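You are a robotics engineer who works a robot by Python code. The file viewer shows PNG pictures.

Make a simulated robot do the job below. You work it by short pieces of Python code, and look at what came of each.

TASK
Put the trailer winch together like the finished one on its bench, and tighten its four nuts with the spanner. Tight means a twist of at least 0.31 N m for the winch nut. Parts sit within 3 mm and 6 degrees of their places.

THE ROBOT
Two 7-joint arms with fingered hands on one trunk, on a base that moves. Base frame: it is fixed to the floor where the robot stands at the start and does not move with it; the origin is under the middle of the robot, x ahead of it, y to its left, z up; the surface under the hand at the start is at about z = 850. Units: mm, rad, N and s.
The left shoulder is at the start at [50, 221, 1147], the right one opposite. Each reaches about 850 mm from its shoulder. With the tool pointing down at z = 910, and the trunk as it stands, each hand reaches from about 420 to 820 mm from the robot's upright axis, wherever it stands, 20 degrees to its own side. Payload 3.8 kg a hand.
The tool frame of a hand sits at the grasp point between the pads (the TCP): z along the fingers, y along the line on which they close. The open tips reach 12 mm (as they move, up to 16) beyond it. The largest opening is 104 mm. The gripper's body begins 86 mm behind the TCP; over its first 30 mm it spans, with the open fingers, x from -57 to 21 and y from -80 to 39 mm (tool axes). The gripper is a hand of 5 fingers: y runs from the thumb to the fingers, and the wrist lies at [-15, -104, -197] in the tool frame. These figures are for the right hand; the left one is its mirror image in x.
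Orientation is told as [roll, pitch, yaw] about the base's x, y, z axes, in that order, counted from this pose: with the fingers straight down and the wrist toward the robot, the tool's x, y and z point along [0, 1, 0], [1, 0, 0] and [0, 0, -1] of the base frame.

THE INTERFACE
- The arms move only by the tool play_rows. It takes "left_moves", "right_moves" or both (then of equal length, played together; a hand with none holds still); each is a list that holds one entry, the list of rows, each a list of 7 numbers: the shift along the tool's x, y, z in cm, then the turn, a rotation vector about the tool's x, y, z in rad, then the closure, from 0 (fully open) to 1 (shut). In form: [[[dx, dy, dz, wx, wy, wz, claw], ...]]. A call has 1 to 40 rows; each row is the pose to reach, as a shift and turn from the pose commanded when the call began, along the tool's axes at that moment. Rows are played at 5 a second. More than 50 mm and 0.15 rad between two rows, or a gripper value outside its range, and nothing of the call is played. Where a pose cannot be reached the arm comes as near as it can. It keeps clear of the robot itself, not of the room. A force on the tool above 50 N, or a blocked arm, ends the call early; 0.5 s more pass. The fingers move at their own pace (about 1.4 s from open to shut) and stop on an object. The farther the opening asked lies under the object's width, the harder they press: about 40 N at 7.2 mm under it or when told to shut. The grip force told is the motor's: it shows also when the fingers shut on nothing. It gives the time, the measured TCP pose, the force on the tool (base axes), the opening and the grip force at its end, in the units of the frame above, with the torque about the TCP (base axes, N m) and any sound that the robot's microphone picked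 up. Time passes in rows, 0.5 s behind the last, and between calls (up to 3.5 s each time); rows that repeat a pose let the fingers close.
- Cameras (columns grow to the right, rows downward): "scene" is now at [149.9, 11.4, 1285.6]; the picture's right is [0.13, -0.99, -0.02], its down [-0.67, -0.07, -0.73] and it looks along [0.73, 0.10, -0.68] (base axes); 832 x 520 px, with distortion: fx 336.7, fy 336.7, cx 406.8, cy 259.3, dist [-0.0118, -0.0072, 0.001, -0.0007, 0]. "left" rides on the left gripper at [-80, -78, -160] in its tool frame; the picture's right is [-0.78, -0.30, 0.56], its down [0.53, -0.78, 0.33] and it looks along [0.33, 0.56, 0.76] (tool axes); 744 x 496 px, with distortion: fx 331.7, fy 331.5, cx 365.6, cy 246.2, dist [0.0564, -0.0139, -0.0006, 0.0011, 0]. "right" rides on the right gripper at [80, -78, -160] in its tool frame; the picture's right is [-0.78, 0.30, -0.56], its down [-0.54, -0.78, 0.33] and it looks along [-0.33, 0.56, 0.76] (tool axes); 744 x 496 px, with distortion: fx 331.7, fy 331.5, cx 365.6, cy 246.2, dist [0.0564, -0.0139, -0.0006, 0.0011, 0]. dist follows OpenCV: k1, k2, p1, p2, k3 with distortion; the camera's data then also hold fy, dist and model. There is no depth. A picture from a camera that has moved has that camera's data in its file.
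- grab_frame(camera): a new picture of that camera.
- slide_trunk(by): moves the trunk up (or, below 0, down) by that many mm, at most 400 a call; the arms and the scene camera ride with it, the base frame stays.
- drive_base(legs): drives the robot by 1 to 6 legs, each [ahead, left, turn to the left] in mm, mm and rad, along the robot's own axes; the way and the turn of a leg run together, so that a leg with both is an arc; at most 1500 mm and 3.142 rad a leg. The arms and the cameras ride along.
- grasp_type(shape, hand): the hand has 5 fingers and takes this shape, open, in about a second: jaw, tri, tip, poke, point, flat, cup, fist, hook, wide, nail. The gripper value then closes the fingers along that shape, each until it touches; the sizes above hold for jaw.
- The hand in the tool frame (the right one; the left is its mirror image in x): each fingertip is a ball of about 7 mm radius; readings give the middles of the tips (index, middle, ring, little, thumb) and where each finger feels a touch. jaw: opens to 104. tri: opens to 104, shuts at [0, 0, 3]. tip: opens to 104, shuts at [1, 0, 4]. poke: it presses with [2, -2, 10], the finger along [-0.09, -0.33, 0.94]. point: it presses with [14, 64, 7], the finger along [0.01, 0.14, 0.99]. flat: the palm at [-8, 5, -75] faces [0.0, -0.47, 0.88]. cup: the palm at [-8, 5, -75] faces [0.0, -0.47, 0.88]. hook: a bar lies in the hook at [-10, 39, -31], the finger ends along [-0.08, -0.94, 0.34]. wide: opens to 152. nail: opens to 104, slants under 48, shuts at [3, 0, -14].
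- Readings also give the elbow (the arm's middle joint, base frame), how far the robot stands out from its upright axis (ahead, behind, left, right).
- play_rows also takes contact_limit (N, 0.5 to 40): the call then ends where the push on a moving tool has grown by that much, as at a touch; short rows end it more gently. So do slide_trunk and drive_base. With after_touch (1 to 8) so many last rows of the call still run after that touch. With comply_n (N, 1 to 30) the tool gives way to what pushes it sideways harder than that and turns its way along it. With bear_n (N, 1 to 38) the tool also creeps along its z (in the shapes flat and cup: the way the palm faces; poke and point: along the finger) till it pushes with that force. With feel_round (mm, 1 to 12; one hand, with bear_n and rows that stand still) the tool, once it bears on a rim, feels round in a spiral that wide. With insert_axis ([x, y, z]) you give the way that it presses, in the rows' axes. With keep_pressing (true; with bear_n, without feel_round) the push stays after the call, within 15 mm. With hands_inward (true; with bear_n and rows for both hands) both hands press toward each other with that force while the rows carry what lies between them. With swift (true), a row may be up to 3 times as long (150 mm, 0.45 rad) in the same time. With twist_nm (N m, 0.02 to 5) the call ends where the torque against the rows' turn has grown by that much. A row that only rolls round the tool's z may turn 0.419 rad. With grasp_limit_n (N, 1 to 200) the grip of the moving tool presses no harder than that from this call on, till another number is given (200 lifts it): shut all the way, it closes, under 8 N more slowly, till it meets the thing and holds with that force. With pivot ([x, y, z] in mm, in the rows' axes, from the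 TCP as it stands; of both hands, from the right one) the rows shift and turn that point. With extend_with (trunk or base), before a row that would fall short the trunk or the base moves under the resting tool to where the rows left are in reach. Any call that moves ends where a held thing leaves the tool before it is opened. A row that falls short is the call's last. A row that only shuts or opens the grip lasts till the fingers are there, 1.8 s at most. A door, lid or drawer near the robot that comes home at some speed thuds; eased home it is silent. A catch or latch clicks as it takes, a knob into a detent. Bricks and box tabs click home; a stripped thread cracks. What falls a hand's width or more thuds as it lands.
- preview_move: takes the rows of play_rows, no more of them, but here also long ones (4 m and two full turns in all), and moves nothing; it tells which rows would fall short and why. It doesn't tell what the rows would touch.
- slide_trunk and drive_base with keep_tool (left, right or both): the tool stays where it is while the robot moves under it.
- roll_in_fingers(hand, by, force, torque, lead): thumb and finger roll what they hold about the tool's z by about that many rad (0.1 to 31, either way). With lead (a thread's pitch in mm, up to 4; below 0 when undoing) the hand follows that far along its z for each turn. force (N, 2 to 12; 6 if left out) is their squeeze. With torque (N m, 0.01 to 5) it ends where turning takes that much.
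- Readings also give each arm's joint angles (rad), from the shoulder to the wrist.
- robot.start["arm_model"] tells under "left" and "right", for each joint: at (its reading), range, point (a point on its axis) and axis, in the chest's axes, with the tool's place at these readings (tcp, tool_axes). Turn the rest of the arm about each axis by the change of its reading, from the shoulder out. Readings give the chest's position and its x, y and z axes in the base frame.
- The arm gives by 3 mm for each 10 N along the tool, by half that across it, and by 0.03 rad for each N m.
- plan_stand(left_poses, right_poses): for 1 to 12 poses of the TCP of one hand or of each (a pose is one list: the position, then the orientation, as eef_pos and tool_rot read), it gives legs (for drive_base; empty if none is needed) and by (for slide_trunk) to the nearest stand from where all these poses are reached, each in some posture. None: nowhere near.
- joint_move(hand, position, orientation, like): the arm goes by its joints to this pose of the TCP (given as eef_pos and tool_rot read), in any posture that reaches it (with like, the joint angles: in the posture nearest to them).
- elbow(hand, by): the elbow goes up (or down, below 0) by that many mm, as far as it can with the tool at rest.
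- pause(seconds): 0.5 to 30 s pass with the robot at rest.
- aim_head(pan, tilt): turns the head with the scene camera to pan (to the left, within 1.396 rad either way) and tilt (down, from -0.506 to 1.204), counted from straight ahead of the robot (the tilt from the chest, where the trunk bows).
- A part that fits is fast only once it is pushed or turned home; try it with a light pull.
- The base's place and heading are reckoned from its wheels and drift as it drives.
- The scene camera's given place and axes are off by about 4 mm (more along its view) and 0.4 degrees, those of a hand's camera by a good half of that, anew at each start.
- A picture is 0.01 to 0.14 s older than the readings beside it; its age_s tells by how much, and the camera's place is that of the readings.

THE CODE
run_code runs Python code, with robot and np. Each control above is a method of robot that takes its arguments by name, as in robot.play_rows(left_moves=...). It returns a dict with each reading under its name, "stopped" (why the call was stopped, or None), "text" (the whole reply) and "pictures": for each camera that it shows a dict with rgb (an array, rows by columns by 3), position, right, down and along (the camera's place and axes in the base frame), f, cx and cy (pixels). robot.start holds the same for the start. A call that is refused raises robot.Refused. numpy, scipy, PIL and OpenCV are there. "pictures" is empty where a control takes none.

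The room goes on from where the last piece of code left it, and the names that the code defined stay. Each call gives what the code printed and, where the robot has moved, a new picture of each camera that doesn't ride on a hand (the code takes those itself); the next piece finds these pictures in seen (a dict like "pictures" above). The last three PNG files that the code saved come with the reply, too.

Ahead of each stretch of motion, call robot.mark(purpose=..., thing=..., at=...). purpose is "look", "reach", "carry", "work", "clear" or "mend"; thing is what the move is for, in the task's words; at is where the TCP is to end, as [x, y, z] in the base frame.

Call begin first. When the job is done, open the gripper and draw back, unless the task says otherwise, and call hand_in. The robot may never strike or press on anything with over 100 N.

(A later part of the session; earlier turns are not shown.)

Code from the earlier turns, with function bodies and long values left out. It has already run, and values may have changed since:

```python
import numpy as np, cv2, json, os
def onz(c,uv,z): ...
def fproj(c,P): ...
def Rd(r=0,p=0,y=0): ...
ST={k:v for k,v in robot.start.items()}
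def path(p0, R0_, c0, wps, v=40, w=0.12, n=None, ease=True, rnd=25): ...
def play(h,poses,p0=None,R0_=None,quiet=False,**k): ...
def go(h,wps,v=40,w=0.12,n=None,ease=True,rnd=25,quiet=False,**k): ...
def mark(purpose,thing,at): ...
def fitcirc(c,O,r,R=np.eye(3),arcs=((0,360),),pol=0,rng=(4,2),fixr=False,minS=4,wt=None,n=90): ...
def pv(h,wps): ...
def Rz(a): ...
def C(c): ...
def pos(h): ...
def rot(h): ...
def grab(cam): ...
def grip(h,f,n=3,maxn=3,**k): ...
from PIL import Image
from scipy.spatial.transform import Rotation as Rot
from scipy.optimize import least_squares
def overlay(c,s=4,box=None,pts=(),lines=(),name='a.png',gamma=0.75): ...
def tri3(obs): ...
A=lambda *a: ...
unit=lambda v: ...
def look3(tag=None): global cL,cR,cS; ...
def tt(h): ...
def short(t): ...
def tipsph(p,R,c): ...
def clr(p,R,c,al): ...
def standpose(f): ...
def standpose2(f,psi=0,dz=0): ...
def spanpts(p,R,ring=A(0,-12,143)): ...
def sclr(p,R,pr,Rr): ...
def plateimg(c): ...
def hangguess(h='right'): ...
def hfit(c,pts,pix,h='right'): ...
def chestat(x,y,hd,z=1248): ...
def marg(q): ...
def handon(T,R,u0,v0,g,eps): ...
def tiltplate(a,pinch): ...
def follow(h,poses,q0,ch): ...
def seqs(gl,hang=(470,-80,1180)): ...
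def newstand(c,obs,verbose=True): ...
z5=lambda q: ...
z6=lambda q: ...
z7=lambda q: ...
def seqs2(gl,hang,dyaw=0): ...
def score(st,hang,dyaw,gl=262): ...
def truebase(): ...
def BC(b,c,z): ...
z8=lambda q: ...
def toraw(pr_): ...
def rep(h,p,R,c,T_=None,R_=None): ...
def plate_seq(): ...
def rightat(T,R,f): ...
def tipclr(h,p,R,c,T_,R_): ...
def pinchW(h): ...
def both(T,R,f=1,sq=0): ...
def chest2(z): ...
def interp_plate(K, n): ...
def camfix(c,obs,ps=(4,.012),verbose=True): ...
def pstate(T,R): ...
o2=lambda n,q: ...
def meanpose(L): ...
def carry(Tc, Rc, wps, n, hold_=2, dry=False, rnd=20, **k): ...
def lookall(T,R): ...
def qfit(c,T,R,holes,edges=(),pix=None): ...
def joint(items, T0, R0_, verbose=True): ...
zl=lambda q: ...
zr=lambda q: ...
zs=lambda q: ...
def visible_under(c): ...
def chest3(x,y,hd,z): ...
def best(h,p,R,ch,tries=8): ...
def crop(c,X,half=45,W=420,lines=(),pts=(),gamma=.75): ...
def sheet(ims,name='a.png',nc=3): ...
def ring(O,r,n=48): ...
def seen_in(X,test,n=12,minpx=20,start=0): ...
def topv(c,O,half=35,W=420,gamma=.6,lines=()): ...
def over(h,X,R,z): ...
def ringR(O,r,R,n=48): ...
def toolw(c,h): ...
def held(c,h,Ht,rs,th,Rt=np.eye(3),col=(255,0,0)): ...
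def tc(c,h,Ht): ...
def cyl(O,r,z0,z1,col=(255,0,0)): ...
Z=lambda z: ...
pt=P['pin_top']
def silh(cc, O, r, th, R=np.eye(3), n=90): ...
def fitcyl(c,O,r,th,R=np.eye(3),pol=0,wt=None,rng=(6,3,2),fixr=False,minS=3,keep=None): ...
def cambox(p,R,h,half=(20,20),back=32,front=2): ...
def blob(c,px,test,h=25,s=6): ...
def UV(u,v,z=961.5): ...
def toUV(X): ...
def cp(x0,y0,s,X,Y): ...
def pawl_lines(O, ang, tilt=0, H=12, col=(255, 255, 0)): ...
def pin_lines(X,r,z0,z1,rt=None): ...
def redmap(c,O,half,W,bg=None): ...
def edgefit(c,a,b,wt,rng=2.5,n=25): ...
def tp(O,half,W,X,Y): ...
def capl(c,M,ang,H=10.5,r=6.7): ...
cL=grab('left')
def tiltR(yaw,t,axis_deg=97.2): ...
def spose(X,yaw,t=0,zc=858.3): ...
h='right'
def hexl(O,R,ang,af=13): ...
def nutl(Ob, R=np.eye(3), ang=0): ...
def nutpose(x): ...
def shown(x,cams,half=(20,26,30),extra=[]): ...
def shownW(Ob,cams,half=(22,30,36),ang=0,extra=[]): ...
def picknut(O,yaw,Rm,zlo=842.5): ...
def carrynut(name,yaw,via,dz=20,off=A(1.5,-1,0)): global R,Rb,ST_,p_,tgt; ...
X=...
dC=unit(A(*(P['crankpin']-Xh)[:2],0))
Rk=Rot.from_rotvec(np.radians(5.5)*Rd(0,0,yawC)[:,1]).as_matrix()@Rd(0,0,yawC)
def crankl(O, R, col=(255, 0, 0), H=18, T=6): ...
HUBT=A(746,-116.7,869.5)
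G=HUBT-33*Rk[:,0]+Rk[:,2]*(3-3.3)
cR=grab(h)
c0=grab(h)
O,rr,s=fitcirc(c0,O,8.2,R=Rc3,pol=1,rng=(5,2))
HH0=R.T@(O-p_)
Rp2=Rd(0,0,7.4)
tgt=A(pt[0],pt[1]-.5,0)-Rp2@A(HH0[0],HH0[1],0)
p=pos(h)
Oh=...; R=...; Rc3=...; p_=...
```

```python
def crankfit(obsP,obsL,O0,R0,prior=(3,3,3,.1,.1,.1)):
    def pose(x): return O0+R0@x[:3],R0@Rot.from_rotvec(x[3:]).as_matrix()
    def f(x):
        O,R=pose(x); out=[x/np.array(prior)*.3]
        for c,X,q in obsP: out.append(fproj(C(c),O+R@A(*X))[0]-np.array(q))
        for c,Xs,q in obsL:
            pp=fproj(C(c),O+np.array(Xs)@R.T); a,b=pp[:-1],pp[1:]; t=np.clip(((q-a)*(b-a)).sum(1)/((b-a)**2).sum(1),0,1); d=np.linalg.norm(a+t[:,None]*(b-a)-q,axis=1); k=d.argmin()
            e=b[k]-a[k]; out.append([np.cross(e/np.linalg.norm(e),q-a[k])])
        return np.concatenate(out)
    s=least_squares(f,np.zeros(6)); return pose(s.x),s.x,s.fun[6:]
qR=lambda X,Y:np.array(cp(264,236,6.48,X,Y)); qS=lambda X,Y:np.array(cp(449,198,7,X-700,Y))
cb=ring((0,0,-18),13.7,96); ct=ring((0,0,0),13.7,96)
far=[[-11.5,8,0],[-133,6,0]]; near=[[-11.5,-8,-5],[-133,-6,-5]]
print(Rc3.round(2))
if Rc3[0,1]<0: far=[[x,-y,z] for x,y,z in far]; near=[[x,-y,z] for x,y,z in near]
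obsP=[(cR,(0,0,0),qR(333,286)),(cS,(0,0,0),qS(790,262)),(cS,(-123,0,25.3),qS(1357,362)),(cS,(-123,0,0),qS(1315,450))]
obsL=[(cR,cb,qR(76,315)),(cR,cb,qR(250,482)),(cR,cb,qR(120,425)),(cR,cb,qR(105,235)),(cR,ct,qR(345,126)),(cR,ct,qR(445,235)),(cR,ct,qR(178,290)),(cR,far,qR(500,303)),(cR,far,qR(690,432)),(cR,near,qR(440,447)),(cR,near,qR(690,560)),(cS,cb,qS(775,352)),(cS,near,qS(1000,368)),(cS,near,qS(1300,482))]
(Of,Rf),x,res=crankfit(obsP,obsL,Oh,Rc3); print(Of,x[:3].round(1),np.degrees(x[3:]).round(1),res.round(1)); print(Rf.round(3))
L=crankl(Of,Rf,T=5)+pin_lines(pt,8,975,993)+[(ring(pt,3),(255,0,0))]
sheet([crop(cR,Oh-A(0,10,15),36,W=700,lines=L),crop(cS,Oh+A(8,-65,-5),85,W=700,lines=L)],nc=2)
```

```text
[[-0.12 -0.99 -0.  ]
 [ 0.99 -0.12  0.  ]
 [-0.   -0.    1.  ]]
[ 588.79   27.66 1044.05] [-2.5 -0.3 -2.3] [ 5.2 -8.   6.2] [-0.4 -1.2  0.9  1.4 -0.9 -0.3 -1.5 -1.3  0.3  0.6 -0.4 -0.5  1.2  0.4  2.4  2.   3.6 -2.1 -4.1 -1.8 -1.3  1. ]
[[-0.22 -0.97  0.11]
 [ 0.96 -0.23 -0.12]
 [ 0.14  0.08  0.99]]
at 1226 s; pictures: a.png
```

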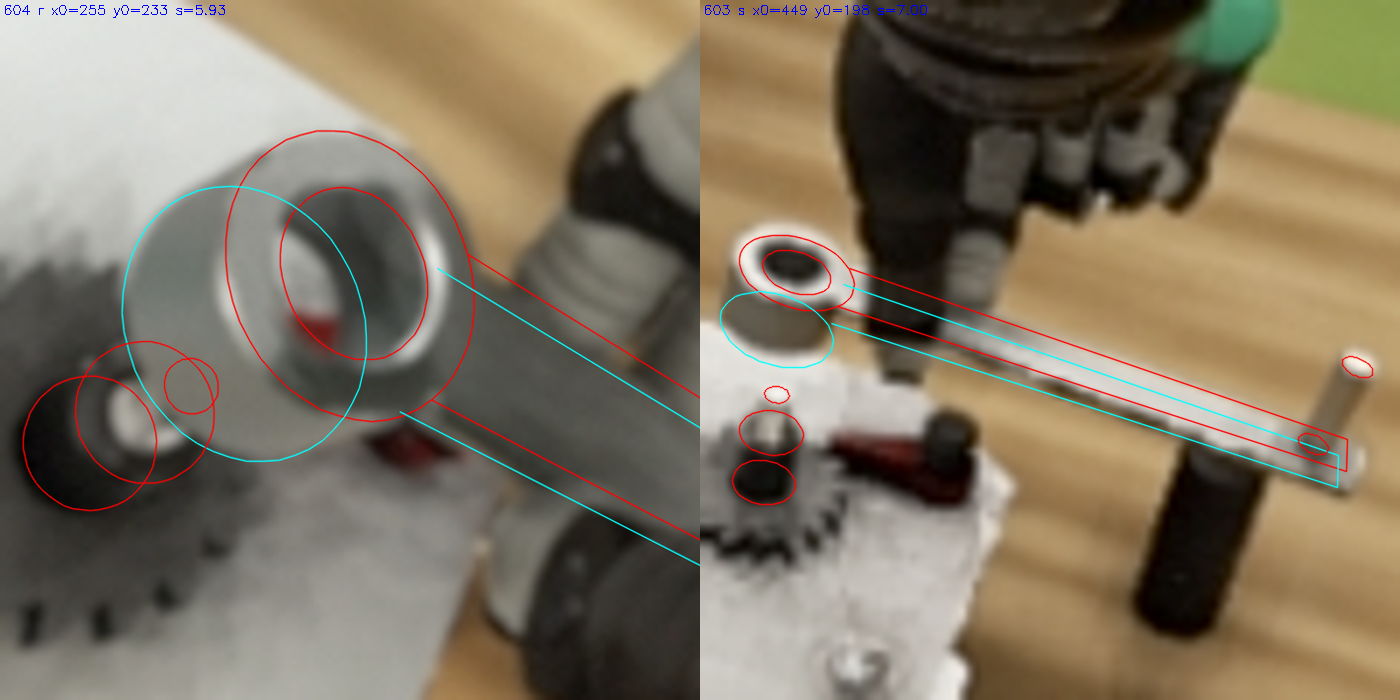

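```python
import inspect
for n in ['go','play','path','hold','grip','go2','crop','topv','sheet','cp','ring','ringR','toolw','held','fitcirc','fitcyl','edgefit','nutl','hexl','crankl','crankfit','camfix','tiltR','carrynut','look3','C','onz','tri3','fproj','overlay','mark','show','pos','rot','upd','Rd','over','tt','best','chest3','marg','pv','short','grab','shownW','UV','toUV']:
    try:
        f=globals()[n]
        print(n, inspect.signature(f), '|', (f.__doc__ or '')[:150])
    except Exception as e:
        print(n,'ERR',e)
print(pos('right'),rot('right'))
```

```text
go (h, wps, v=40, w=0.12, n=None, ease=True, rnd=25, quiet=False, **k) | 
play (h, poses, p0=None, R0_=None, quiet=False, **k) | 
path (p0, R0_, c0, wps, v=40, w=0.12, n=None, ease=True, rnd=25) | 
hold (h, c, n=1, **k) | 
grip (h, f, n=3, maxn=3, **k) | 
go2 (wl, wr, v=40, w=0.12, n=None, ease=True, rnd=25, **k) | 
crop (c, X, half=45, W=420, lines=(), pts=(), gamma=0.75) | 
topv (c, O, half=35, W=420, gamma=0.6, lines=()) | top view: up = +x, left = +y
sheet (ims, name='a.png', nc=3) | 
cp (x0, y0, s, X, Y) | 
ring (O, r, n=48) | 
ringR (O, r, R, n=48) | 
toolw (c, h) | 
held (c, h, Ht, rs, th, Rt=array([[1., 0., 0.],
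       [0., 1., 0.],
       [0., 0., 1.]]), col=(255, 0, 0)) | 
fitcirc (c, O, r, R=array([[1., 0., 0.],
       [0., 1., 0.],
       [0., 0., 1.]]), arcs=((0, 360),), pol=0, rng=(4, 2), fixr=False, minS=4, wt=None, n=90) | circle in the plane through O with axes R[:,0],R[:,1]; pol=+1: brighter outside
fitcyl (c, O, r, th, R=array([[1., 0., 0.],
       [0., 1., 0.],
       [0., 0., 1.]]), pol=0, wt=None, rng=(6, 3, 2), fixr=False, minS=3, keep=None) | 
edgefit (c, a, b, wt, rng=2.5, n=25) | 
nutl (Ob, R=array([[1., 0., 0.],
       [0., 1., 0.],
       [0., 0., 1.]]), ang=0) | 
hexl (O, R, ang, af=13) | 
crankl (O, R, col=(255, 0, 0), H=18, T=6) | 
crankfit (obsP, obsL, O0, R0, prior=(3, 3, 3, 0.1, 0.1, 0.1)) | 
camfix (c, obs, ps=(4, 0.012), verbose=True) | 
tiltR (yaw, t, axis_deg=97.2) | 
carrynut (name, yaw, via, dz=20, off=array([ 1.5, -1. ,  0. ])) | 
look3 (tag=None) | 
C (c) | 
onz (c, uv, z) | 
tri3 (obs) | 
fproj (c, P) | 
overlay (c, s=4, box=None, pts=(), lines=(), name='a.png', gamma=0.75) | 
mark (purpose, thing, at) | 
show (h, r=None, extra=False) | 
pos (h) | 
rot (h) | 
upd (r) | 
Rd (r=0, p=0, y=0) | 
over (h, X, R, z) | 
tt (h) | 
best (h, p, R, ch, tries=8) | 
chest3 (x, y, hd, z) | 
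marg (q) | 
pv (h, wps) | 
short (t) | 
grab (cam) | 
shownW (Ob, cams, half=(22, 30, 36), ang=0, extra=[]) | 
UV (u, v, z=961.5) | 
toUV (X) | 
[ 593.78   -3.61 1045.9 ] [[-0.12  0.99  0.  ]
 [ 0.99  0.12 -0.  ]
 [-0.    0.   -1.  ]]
at 1226 s; pictures: none, as the robot has not moved
```

```python
import dis
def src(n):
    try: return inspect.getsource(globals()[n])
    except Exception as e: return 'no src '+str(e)
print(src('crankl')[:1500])
cS,cL,cR=look3()
print(type(cS), cS.keys() if isinstance(cS,dict) else dir(cS))
X=np.array([588.5,10,1035.])
sheet([crop(cS,X,70,620),crop(cL,X,70,620),crop(cR,X,70,620)],'a.png',3)
from PIL import Image
Image.fromarray(cR['rgb']).resize((1488,992),Image.LANCZOS).save('b.png')
Image.fromarray(cS['rgb']).resize((1664,1040),Image.LANCZOS).save('c.png')
```

```text
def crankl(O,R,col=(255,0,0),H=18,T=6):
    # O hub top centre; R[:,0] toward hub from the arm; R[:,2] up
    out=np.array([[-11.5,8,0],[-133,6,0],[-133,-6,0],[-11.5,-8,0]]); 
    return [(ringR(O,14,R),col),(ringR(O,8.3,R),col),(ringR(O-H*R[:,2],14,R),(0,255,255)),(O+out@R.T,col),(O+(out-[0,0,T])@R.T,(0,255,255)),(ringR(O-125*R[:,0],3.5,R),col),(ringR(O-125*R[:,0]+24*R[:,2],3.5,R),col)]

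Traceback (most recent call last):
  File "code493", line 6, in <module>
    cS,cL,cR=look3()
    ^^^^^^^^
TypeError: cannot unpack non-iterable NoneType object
at 1226 s; pictures: none, as the robot has not moved
```

```python
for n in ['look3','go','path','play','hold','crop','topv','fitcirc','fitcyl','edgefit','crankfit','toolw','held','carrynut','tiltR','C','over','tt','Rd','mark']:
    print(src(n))
look3()
X=np.array([588.5,10,1035.])
sheet([crop(cS,X,70,620),crop(cL,X,70,620),crop(cR,X,70,620)],'a.png',3)
from PIL import Image
Image.fromarray(cR['rgb']).resize((1488,992),Image.LANCZOS).save('b.png')
Image.fromarray(cS['rgb']).resize((1664,1040),Image.LANCZOS).save('c.png')
```

```text
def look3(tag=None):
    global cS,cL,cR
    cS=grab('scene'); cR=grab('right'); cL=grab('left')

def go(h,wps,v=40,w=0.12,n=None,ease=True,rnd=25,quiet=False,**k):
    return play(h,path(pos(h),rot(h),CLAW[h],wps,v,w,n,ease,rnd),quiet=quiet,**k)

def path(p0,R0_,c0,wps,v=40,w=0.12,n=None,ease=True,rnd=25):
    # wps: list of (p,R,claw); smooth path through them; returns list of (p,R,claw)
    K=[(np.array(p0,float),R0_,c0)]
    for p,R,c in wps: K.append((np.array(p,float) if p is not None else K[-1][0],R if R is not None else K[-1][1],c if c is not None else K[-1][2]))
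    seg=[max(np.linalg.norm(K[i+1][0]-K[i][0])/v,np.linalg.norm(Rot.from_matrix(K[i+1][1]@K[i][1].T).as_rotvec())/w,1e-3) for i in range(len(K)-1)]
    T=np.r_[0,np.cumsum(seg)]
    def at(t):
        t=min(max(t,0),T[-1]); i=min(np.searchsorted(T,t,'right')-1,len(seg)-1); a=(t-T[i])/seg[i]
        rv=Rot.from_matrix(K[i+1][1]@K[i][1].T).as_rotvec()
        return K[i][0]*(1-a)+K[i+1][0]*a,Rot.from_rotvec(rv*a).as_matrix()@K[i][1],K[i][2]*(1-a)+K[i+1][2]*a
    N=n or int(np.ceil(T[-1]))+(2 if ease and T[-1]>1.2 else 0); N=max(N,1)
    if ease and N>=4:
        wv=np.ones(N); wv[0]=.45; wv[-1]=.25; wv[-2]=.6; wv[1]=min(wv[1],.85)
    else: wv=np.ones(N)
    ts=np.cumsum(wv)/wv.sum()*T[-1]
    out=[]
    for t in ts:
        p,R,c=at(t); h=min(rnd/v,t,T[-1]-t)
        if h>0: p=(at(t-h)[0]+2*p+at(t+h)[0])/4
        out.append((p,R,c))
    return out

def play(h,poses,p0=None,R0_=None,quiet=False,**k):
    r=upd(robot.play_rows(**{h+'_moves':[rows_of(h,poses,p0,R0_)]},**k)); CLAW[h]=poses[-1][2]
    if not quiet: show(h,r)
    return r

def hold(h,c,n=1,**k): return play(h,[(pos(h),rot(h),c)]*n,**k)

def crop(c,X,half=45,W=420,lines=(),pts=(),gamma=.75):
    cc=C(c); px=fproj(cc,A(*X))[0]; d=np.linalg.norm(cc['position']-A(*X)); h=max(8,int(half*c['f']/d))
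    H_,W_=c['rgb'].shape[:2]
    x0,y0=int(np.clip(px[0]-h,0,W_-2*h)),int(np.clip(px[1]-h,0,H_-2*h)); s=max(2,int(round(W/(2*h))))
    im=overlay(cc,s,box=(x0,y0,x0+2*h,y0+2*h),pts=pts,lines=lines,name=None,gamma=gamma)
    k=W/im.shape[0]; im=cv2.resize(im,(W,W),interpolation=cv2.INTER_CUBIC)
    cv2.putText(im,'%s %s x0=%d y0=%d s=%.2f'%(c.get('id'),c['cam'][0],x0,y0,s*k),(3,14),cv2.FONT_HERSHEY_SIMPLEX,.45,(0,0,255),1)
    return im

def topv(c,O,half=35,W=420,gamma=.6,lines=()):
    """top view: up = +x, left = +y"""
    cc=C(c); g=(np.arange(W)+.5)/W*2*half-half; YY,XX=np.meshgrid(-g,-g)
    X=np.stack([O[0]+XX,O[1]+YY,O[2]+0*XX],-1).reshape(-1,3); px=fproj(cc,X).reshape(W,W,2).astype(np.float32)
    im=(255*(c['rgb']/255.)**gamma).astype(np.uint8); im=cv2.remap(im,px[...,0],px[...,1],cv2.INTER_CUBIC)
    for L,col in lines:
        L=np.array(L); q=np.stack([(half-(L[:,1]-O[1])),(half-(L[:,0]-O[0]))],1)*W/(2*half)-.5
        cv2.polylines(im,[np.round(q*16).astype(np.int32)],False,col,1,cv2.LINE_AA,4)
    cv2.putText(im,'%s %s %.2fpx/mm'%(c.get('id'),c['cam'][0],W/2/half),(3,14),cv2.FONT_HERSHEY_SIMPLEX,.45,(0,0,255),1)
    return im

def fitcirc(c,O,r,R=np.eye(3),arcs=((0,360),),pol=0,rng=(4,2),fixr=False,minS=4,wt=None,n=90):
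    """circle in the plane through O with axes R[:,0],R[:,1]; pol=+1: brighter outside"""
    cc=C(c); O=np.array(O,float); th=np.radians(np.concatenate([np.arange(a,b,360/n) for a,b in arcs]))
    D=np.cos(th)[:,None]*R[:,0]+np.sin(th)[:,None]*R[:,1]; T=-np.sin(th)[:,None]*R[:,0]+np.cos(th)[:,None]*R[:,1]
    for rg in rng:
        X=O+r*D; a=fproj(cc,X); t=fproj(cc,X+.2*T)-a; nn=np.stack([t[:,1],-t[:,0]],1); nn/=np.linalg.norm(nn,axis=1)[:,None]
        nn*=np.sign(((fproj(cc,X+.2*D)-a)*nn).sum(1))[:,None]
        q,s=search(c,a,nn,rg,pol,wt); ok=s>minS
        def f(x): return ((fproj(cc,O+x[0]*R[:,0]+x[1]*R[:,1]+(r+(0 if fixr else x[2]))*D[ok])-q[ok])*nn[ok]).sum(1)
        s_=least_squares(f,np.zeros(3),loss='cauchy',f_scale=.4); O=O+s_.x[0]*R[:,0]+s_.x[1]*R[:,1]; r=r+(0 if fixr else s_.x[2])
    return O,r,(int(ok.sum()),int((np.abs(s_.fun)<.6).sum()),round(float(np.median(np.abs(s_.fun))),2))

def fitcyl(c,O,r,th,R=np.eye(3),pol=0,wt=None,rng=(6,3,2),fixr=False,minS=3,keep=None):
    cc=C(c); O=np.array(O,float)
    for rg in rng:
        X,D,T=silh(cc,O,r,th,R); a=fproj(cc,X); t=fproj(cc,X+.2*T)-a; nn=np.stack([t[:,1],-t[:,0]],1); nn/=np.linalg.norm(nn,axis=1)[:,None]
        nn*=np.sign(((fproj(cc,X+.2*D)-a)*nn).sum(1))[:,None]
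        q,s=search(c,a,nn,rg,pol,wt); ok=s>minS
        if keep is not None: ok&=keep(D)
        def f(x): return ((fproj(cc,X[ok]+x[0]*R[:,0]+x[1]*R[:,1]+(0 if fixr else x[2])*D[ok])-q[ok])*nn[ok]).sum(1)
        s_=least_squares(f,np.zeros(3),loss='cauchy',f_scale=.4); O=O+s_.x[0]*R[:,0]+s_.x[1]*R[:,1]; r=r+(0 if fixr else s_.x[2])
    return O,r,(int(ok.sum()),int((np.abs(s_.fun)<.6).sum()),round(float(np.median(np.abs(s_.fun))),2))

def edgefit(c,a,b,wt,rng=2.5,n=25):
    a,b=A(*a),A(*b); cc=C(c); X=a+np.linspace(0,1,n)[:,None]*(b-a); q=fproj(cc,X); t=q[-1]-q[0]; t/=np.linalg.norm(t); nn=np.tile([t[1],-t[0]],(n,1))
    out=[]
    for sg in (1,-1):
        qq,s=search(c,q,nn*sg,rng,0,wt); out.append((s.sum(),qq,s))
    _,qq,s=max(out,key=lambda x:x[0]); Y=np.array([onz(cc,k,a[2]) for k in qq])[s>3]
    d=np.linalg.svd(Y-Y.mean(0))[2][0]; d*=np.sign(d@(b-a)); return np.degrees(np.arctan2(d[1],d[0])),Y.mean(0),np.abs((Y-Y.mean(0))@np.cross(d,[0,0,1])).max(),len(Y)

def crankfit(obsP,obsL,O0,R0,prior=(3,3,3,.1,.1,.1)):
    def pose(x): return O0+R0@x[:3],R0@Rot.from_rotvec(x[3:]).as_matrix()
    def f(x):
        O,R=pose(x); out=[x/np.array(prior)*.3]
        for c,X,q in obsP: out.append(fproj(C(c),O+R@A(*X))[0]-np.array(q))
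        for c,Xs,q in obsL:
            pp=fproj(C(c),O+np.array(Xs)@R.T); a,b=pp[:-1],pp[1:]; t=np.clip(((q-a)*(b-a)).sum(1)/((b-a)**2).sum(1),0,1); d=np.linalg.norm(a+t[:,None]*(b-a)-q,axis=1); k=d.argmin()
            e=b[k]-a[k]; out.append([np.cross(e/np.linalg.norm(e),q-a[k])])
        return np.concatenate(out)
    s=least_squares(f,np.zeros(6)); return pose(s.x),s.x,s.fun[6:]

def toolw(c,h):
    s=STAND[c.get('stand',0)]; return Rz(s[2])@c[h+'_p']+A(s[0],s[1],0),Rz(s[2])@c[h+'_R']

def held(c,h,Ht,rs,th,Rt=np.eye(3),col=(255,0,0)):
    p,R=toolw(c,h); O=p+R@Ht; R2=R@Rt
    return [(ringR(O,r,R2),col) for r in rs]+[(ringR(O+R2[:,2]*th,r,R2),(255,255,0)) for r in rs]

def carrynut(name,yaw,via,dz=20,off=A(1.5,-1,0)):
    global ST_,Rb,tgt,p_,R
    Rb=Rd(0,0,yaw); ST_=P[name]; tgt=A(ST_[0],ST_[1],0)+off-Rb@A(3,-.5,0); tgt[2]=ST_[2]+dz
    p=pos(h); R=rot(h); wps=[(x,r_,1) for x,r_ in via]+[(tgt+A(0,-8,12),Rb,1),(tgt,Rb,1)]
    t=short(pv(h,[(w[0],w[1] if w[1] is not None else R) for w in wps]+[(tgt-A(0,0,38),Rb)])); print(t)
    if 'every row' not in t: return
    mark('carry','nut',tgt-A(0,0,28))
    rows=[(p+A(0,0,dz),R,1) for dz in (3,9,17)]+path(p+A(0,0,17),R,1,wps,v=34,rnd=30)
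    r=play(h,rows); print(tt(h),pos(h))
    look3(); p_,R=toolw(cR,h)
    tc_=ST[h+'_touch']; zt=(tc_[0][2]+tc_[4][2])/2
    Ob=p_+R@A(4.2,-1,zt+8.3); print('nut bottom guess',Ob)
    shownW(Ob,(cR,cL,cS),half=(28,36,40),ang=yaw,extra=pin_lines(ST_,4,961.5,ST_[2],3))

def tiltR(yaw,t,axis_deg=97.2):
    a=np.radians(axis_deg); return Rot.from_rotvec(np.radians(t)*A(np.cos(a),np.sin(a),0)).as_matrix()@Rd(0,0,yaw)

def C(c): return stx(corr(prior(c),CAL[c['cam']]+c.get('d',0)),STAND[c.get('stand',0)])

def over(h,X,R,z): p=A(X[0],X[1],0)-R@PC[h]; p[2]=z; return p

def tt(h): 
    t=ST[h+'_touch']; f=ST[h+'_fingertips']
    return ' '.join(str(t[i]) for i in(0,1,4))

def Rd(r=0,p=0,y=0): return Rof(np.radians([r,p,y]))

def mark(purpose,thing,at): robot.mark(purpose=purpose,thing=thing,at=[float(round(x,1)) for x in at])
at 1226 s; pictures: a.png, b.png, c.png
```

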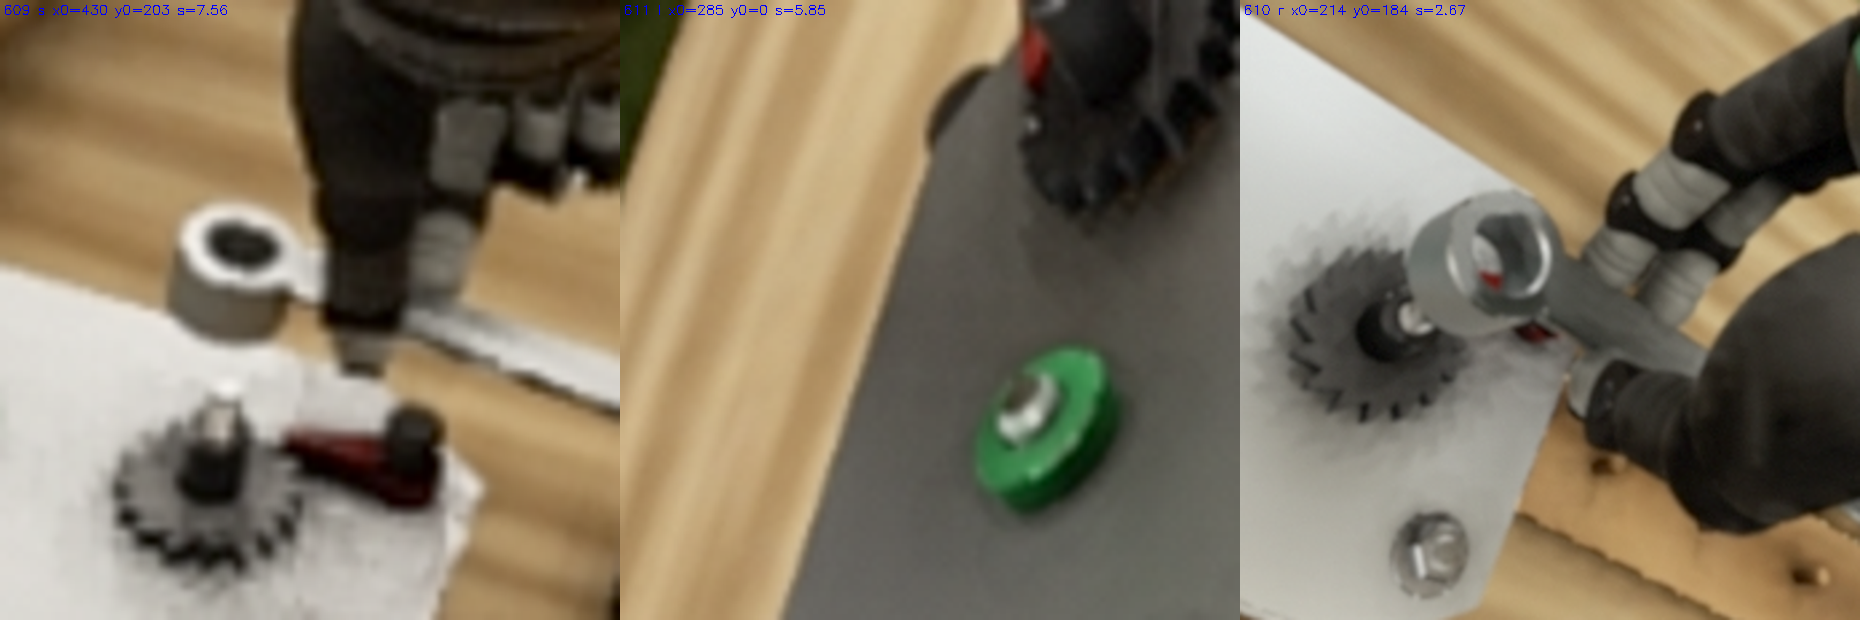

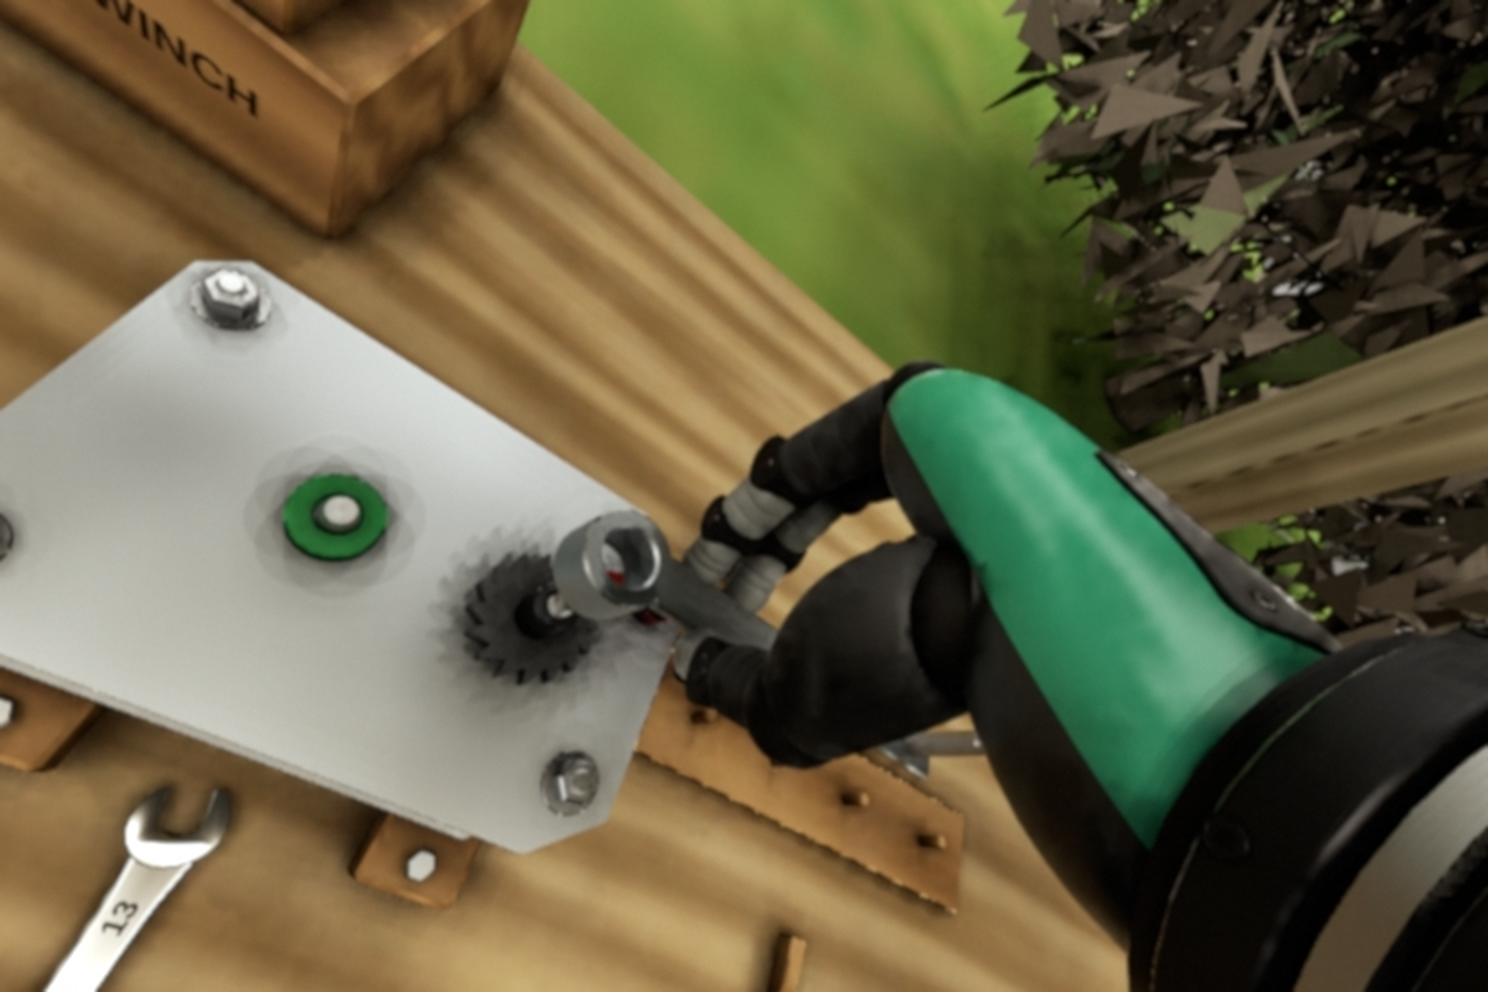

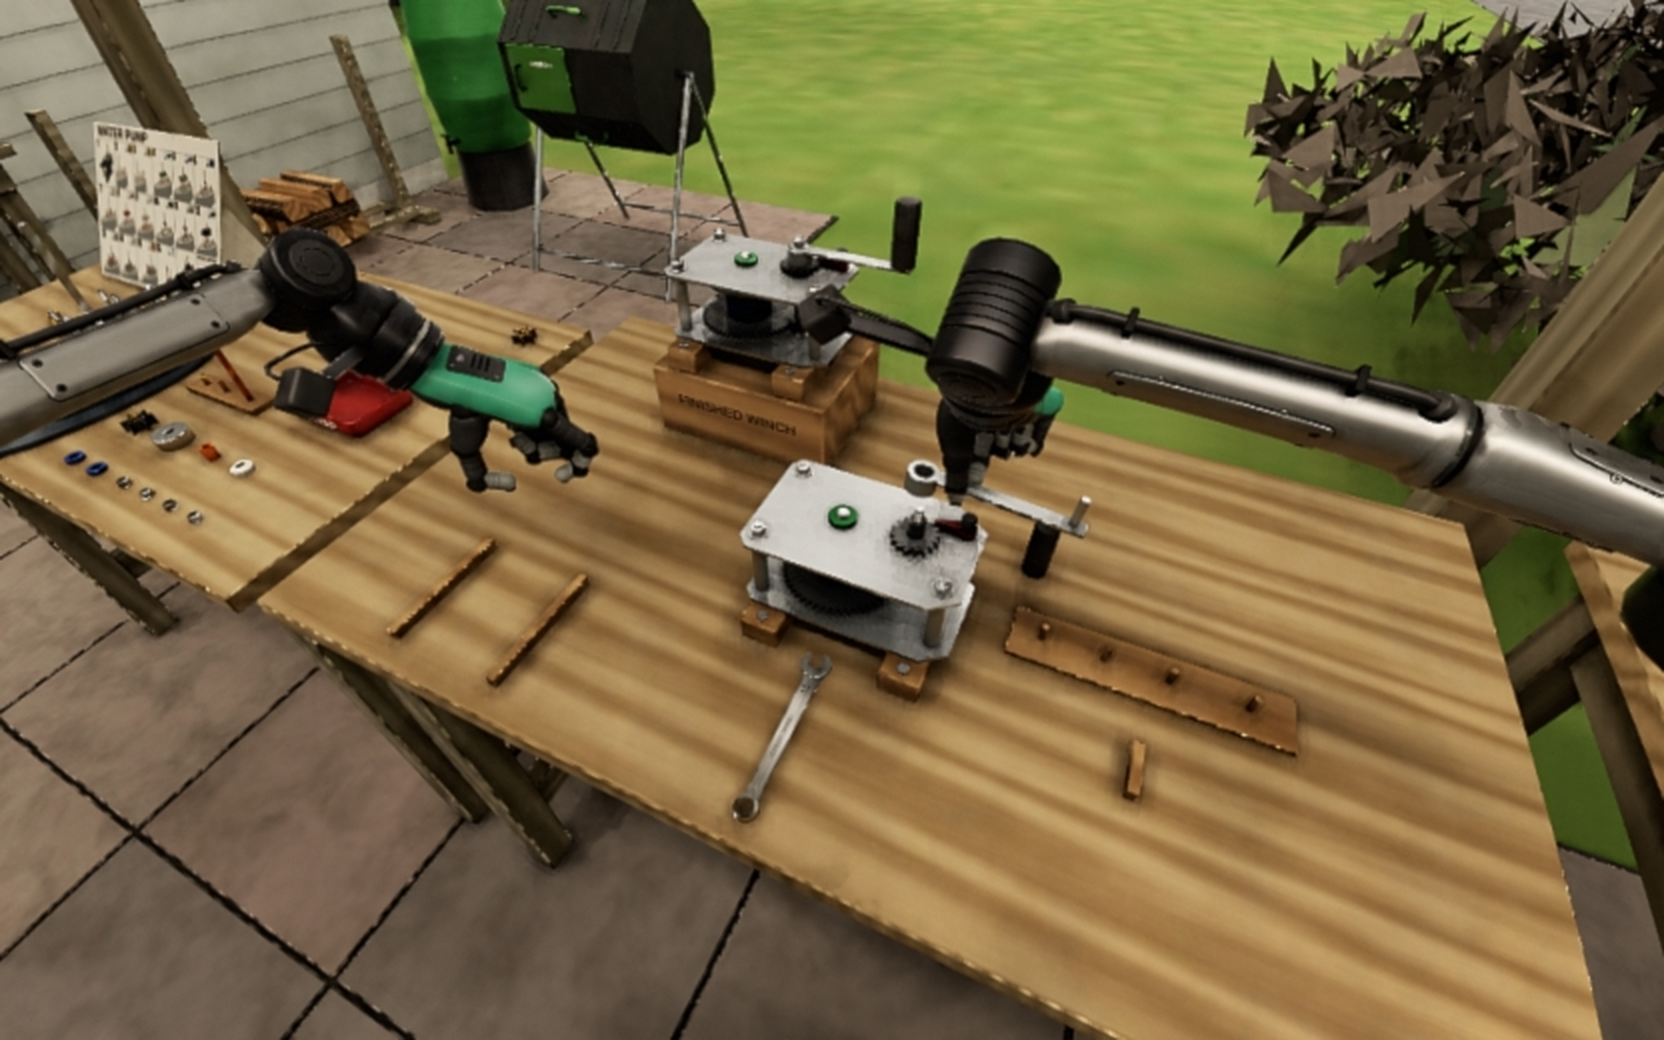

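```python
p_,R_=toolw(cR,'right'); print(p_)
Oh=A(588.5,29,1046); Rc=Rz(np.radians(97.2))
print(Rc)
L=crankl(Oh,Rc)+[(ring(A(586,27.1,993),7),(0,255,0)),(ring(A(586,27.1,1006.3),4),(0,255,0)),(ring(A(586,27.1,975),7),(0,255,0))]
Xp=Oh-123*Rc[:,0]
sheet([crop(cR,Oh-A(0,0,15),30,620),crop(cR,Oh-A(0,0,15),30,620,lines=L),crop(cR,Xp+A(0,0,8),30,620,lines=L),crop(cS,Oh-A(0,0,25),45,620,lines=L),crop(cS,Xp,45,620,lines=L),crop(cS,Xp,45,620)],'a.png',3)
```

```text
[ 593.78   -3.61 1045.9 ]
[[-0.13 -0.99  0.  ]
 [ 0.99 -0.13  0.  ]
 [ 0.    0.    1.  ]]
at 1226 s; pictures: a.png
```

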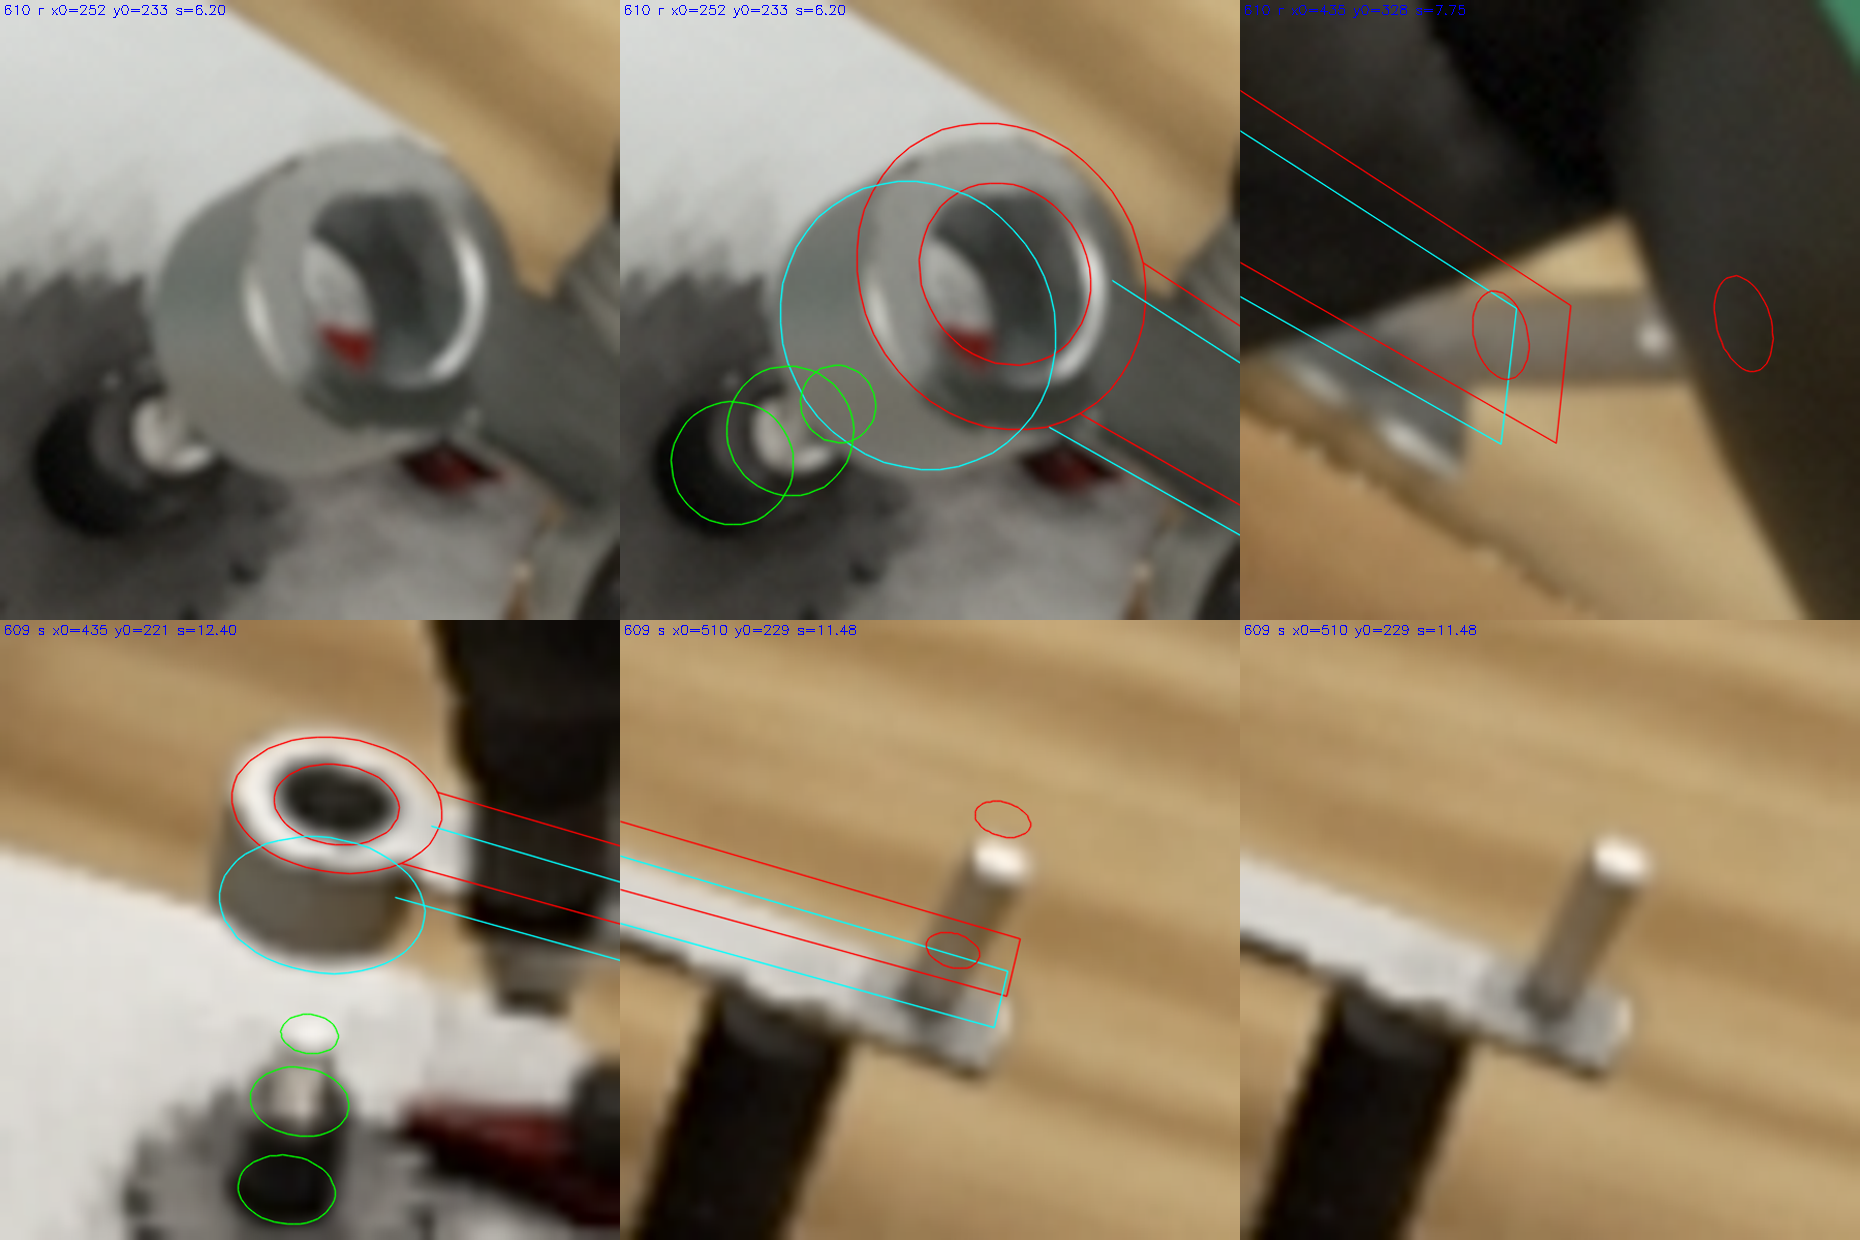

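```python
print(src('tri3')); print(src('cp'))
hubR=cp(252,233,6.2,384,288); hubS=cp(435,221,12.4,335,184)
pbR=cp(435,328,7.75,200,340); pbS=cp(510,229,11.48,308,380)
ptR=cp(435,328,7.75,442,338); ptS=cp(510,229,11.48,378,238)
for a,b in((hubR,hubS),(pbR,pbS),(ptR,ptS)):
    print(tri3([(cR,a),(cS,b)]))
```

```text
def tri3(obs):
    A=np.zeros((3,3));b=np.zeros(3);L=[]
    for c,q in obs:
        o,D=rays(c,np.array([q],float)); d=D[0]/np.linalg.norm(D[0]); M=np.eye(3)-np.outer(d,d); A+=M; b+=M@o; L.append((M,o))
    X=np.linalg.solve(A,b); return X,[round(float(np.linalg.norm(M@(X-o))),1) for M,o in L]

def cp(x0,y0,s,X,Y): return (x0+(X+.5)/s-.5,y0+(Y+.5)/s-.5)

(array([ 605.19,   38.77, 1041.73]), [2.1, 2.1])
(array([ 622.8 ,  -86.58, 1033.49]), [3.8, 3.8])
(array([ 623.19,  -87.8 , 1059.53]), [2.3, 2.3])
at 1226 s; pictures: none, as the robot has not moved
```

```python
T3=[]
for a,b in((hubR,hubS),(pbR,pbS),(ptR,ptS)):
    X,e=tri3([(C(cR),a),(C(cS),b)]); T3.append(X); print(X,e)
print(T3[1]-T3[0],T3[2]-T3[1], np.degrees(np.arctan2(*(T3[1]-T3[0])[[1,0]])))
# post as seen by both
print(onz(C(cR),cp(252,233,6.2,160,440),993), onz(C(cS),cp(435,221,12.4,308,413),1006.3))
print(ST['right_touch'],ST['right_fingertips'])
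```

```text
[ 586.6    28.63 1047.33] [0.2, 0.2]
[ 603.3   -94.86 1038.3 ] [1.2, 1.2]
[ 603.92  -96.25 1063.59] [0.2, 0.2]
[  16.7  -123.49   -9.03] [ 0.62 -1.39 25.3 ] -82.29770559108785
[584.41  27.44 993.  ] [ 586.01   27.28 1006.3 ]
[[9.6, 6.1, 4.5], [-8.3, 5.7, 3.0], None, None, [0.1, -11.0, 2.2]] [[9.2, 11.1, 4.1], [-8.8, 11.2, 3.9], [-24.3, -4.0, -65.2], [-37.1, -5.5, -71.2], [0.3, -15.1, 2.3]]
at 1226 s; pictures: none, as the robot has not moved
```

```python
h='right'
p0=pos(h); R0=rot(h); Ht=R0.T@(T3[0]-p0); print(Ht)
d=unit(A(16.7,-123.5,0)); ax=np.cross(d,[0,0,1.])
Rl=Rz(np.radians(-0.2))@Rot.from_rotvec(np.radians(3.7)*ax).as_matrix()@R0
def crp(z,xy=(585.6,27.2)): return A(xy[0],xy[1],z)-Rl@Ht
print(crp(1016), short(pv(h,[(crp(1030),Rl),(crp(1016),Rl),(crp(992),Rl)])))
mark('carry','crank',crp(993))
r=go(h,[(crp(1032),Rl,1),(crp(1016),Rl,1)],v=9,contact_limit=3)
print(tt(h),pos(h))
look3(); p_,R_=toolw(cR,h); Oh=p_+R_@Ht; print(Oh)
Rc=Rz(np.radians(97.5))
L=crankl(Oh,Rc)+[(ring(A(586,27.1,993),7),(0,255,0)),(ring(A(586,27.1,1006.3),4),(0,255,0)),(ring(A(586,27.1,975),7),(0,255,0))]
Xp=Oh-123*Rc[:,0]
sheet([crop(cR,Oh-A(0,0,15),30,620),crop(cR,Oh-A(0,0,15),30,620,lines=L),crop(cR,Xp+A(0,0,8),30,620,lines=L),crop(cS,Oh-A(0,0,15),35,620),crop(cS,Oh-A(0,0,15),35,620,lines=L),crop(cS,Xp,45,620,lines=L)],'a.png',3)
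```

```text
[32.87 -3.17 -1.47]
[ 592.67   -5.08 1016.7 ] every row is in reach
right t 1227.7 pos [608.5, 5.0, 1016.1] rot [-4.   0.   7.8] F [0.3, 0.1, -1.5] T [0.03, 0.03, 0.02] w 11.3 g 15.8 stopped None
   | right_touch: [[8.9, 5.6, 3.6], [-8.4, 6.0, 3.2], -, -, [0.1, -10.0, 2.3]]
   | right joints allow a turn about the tool's z of: [1.92, -2.967]
[8.9, 5.6, 3.6] [-8.4, 6.0, 3.2] [0.1, -10.0, 2.3] [ 592.74   -6.09 1016.1 ]
[ 585.56   26.17 1015.27]
at 1228 s; pictures: scene, a.png
```

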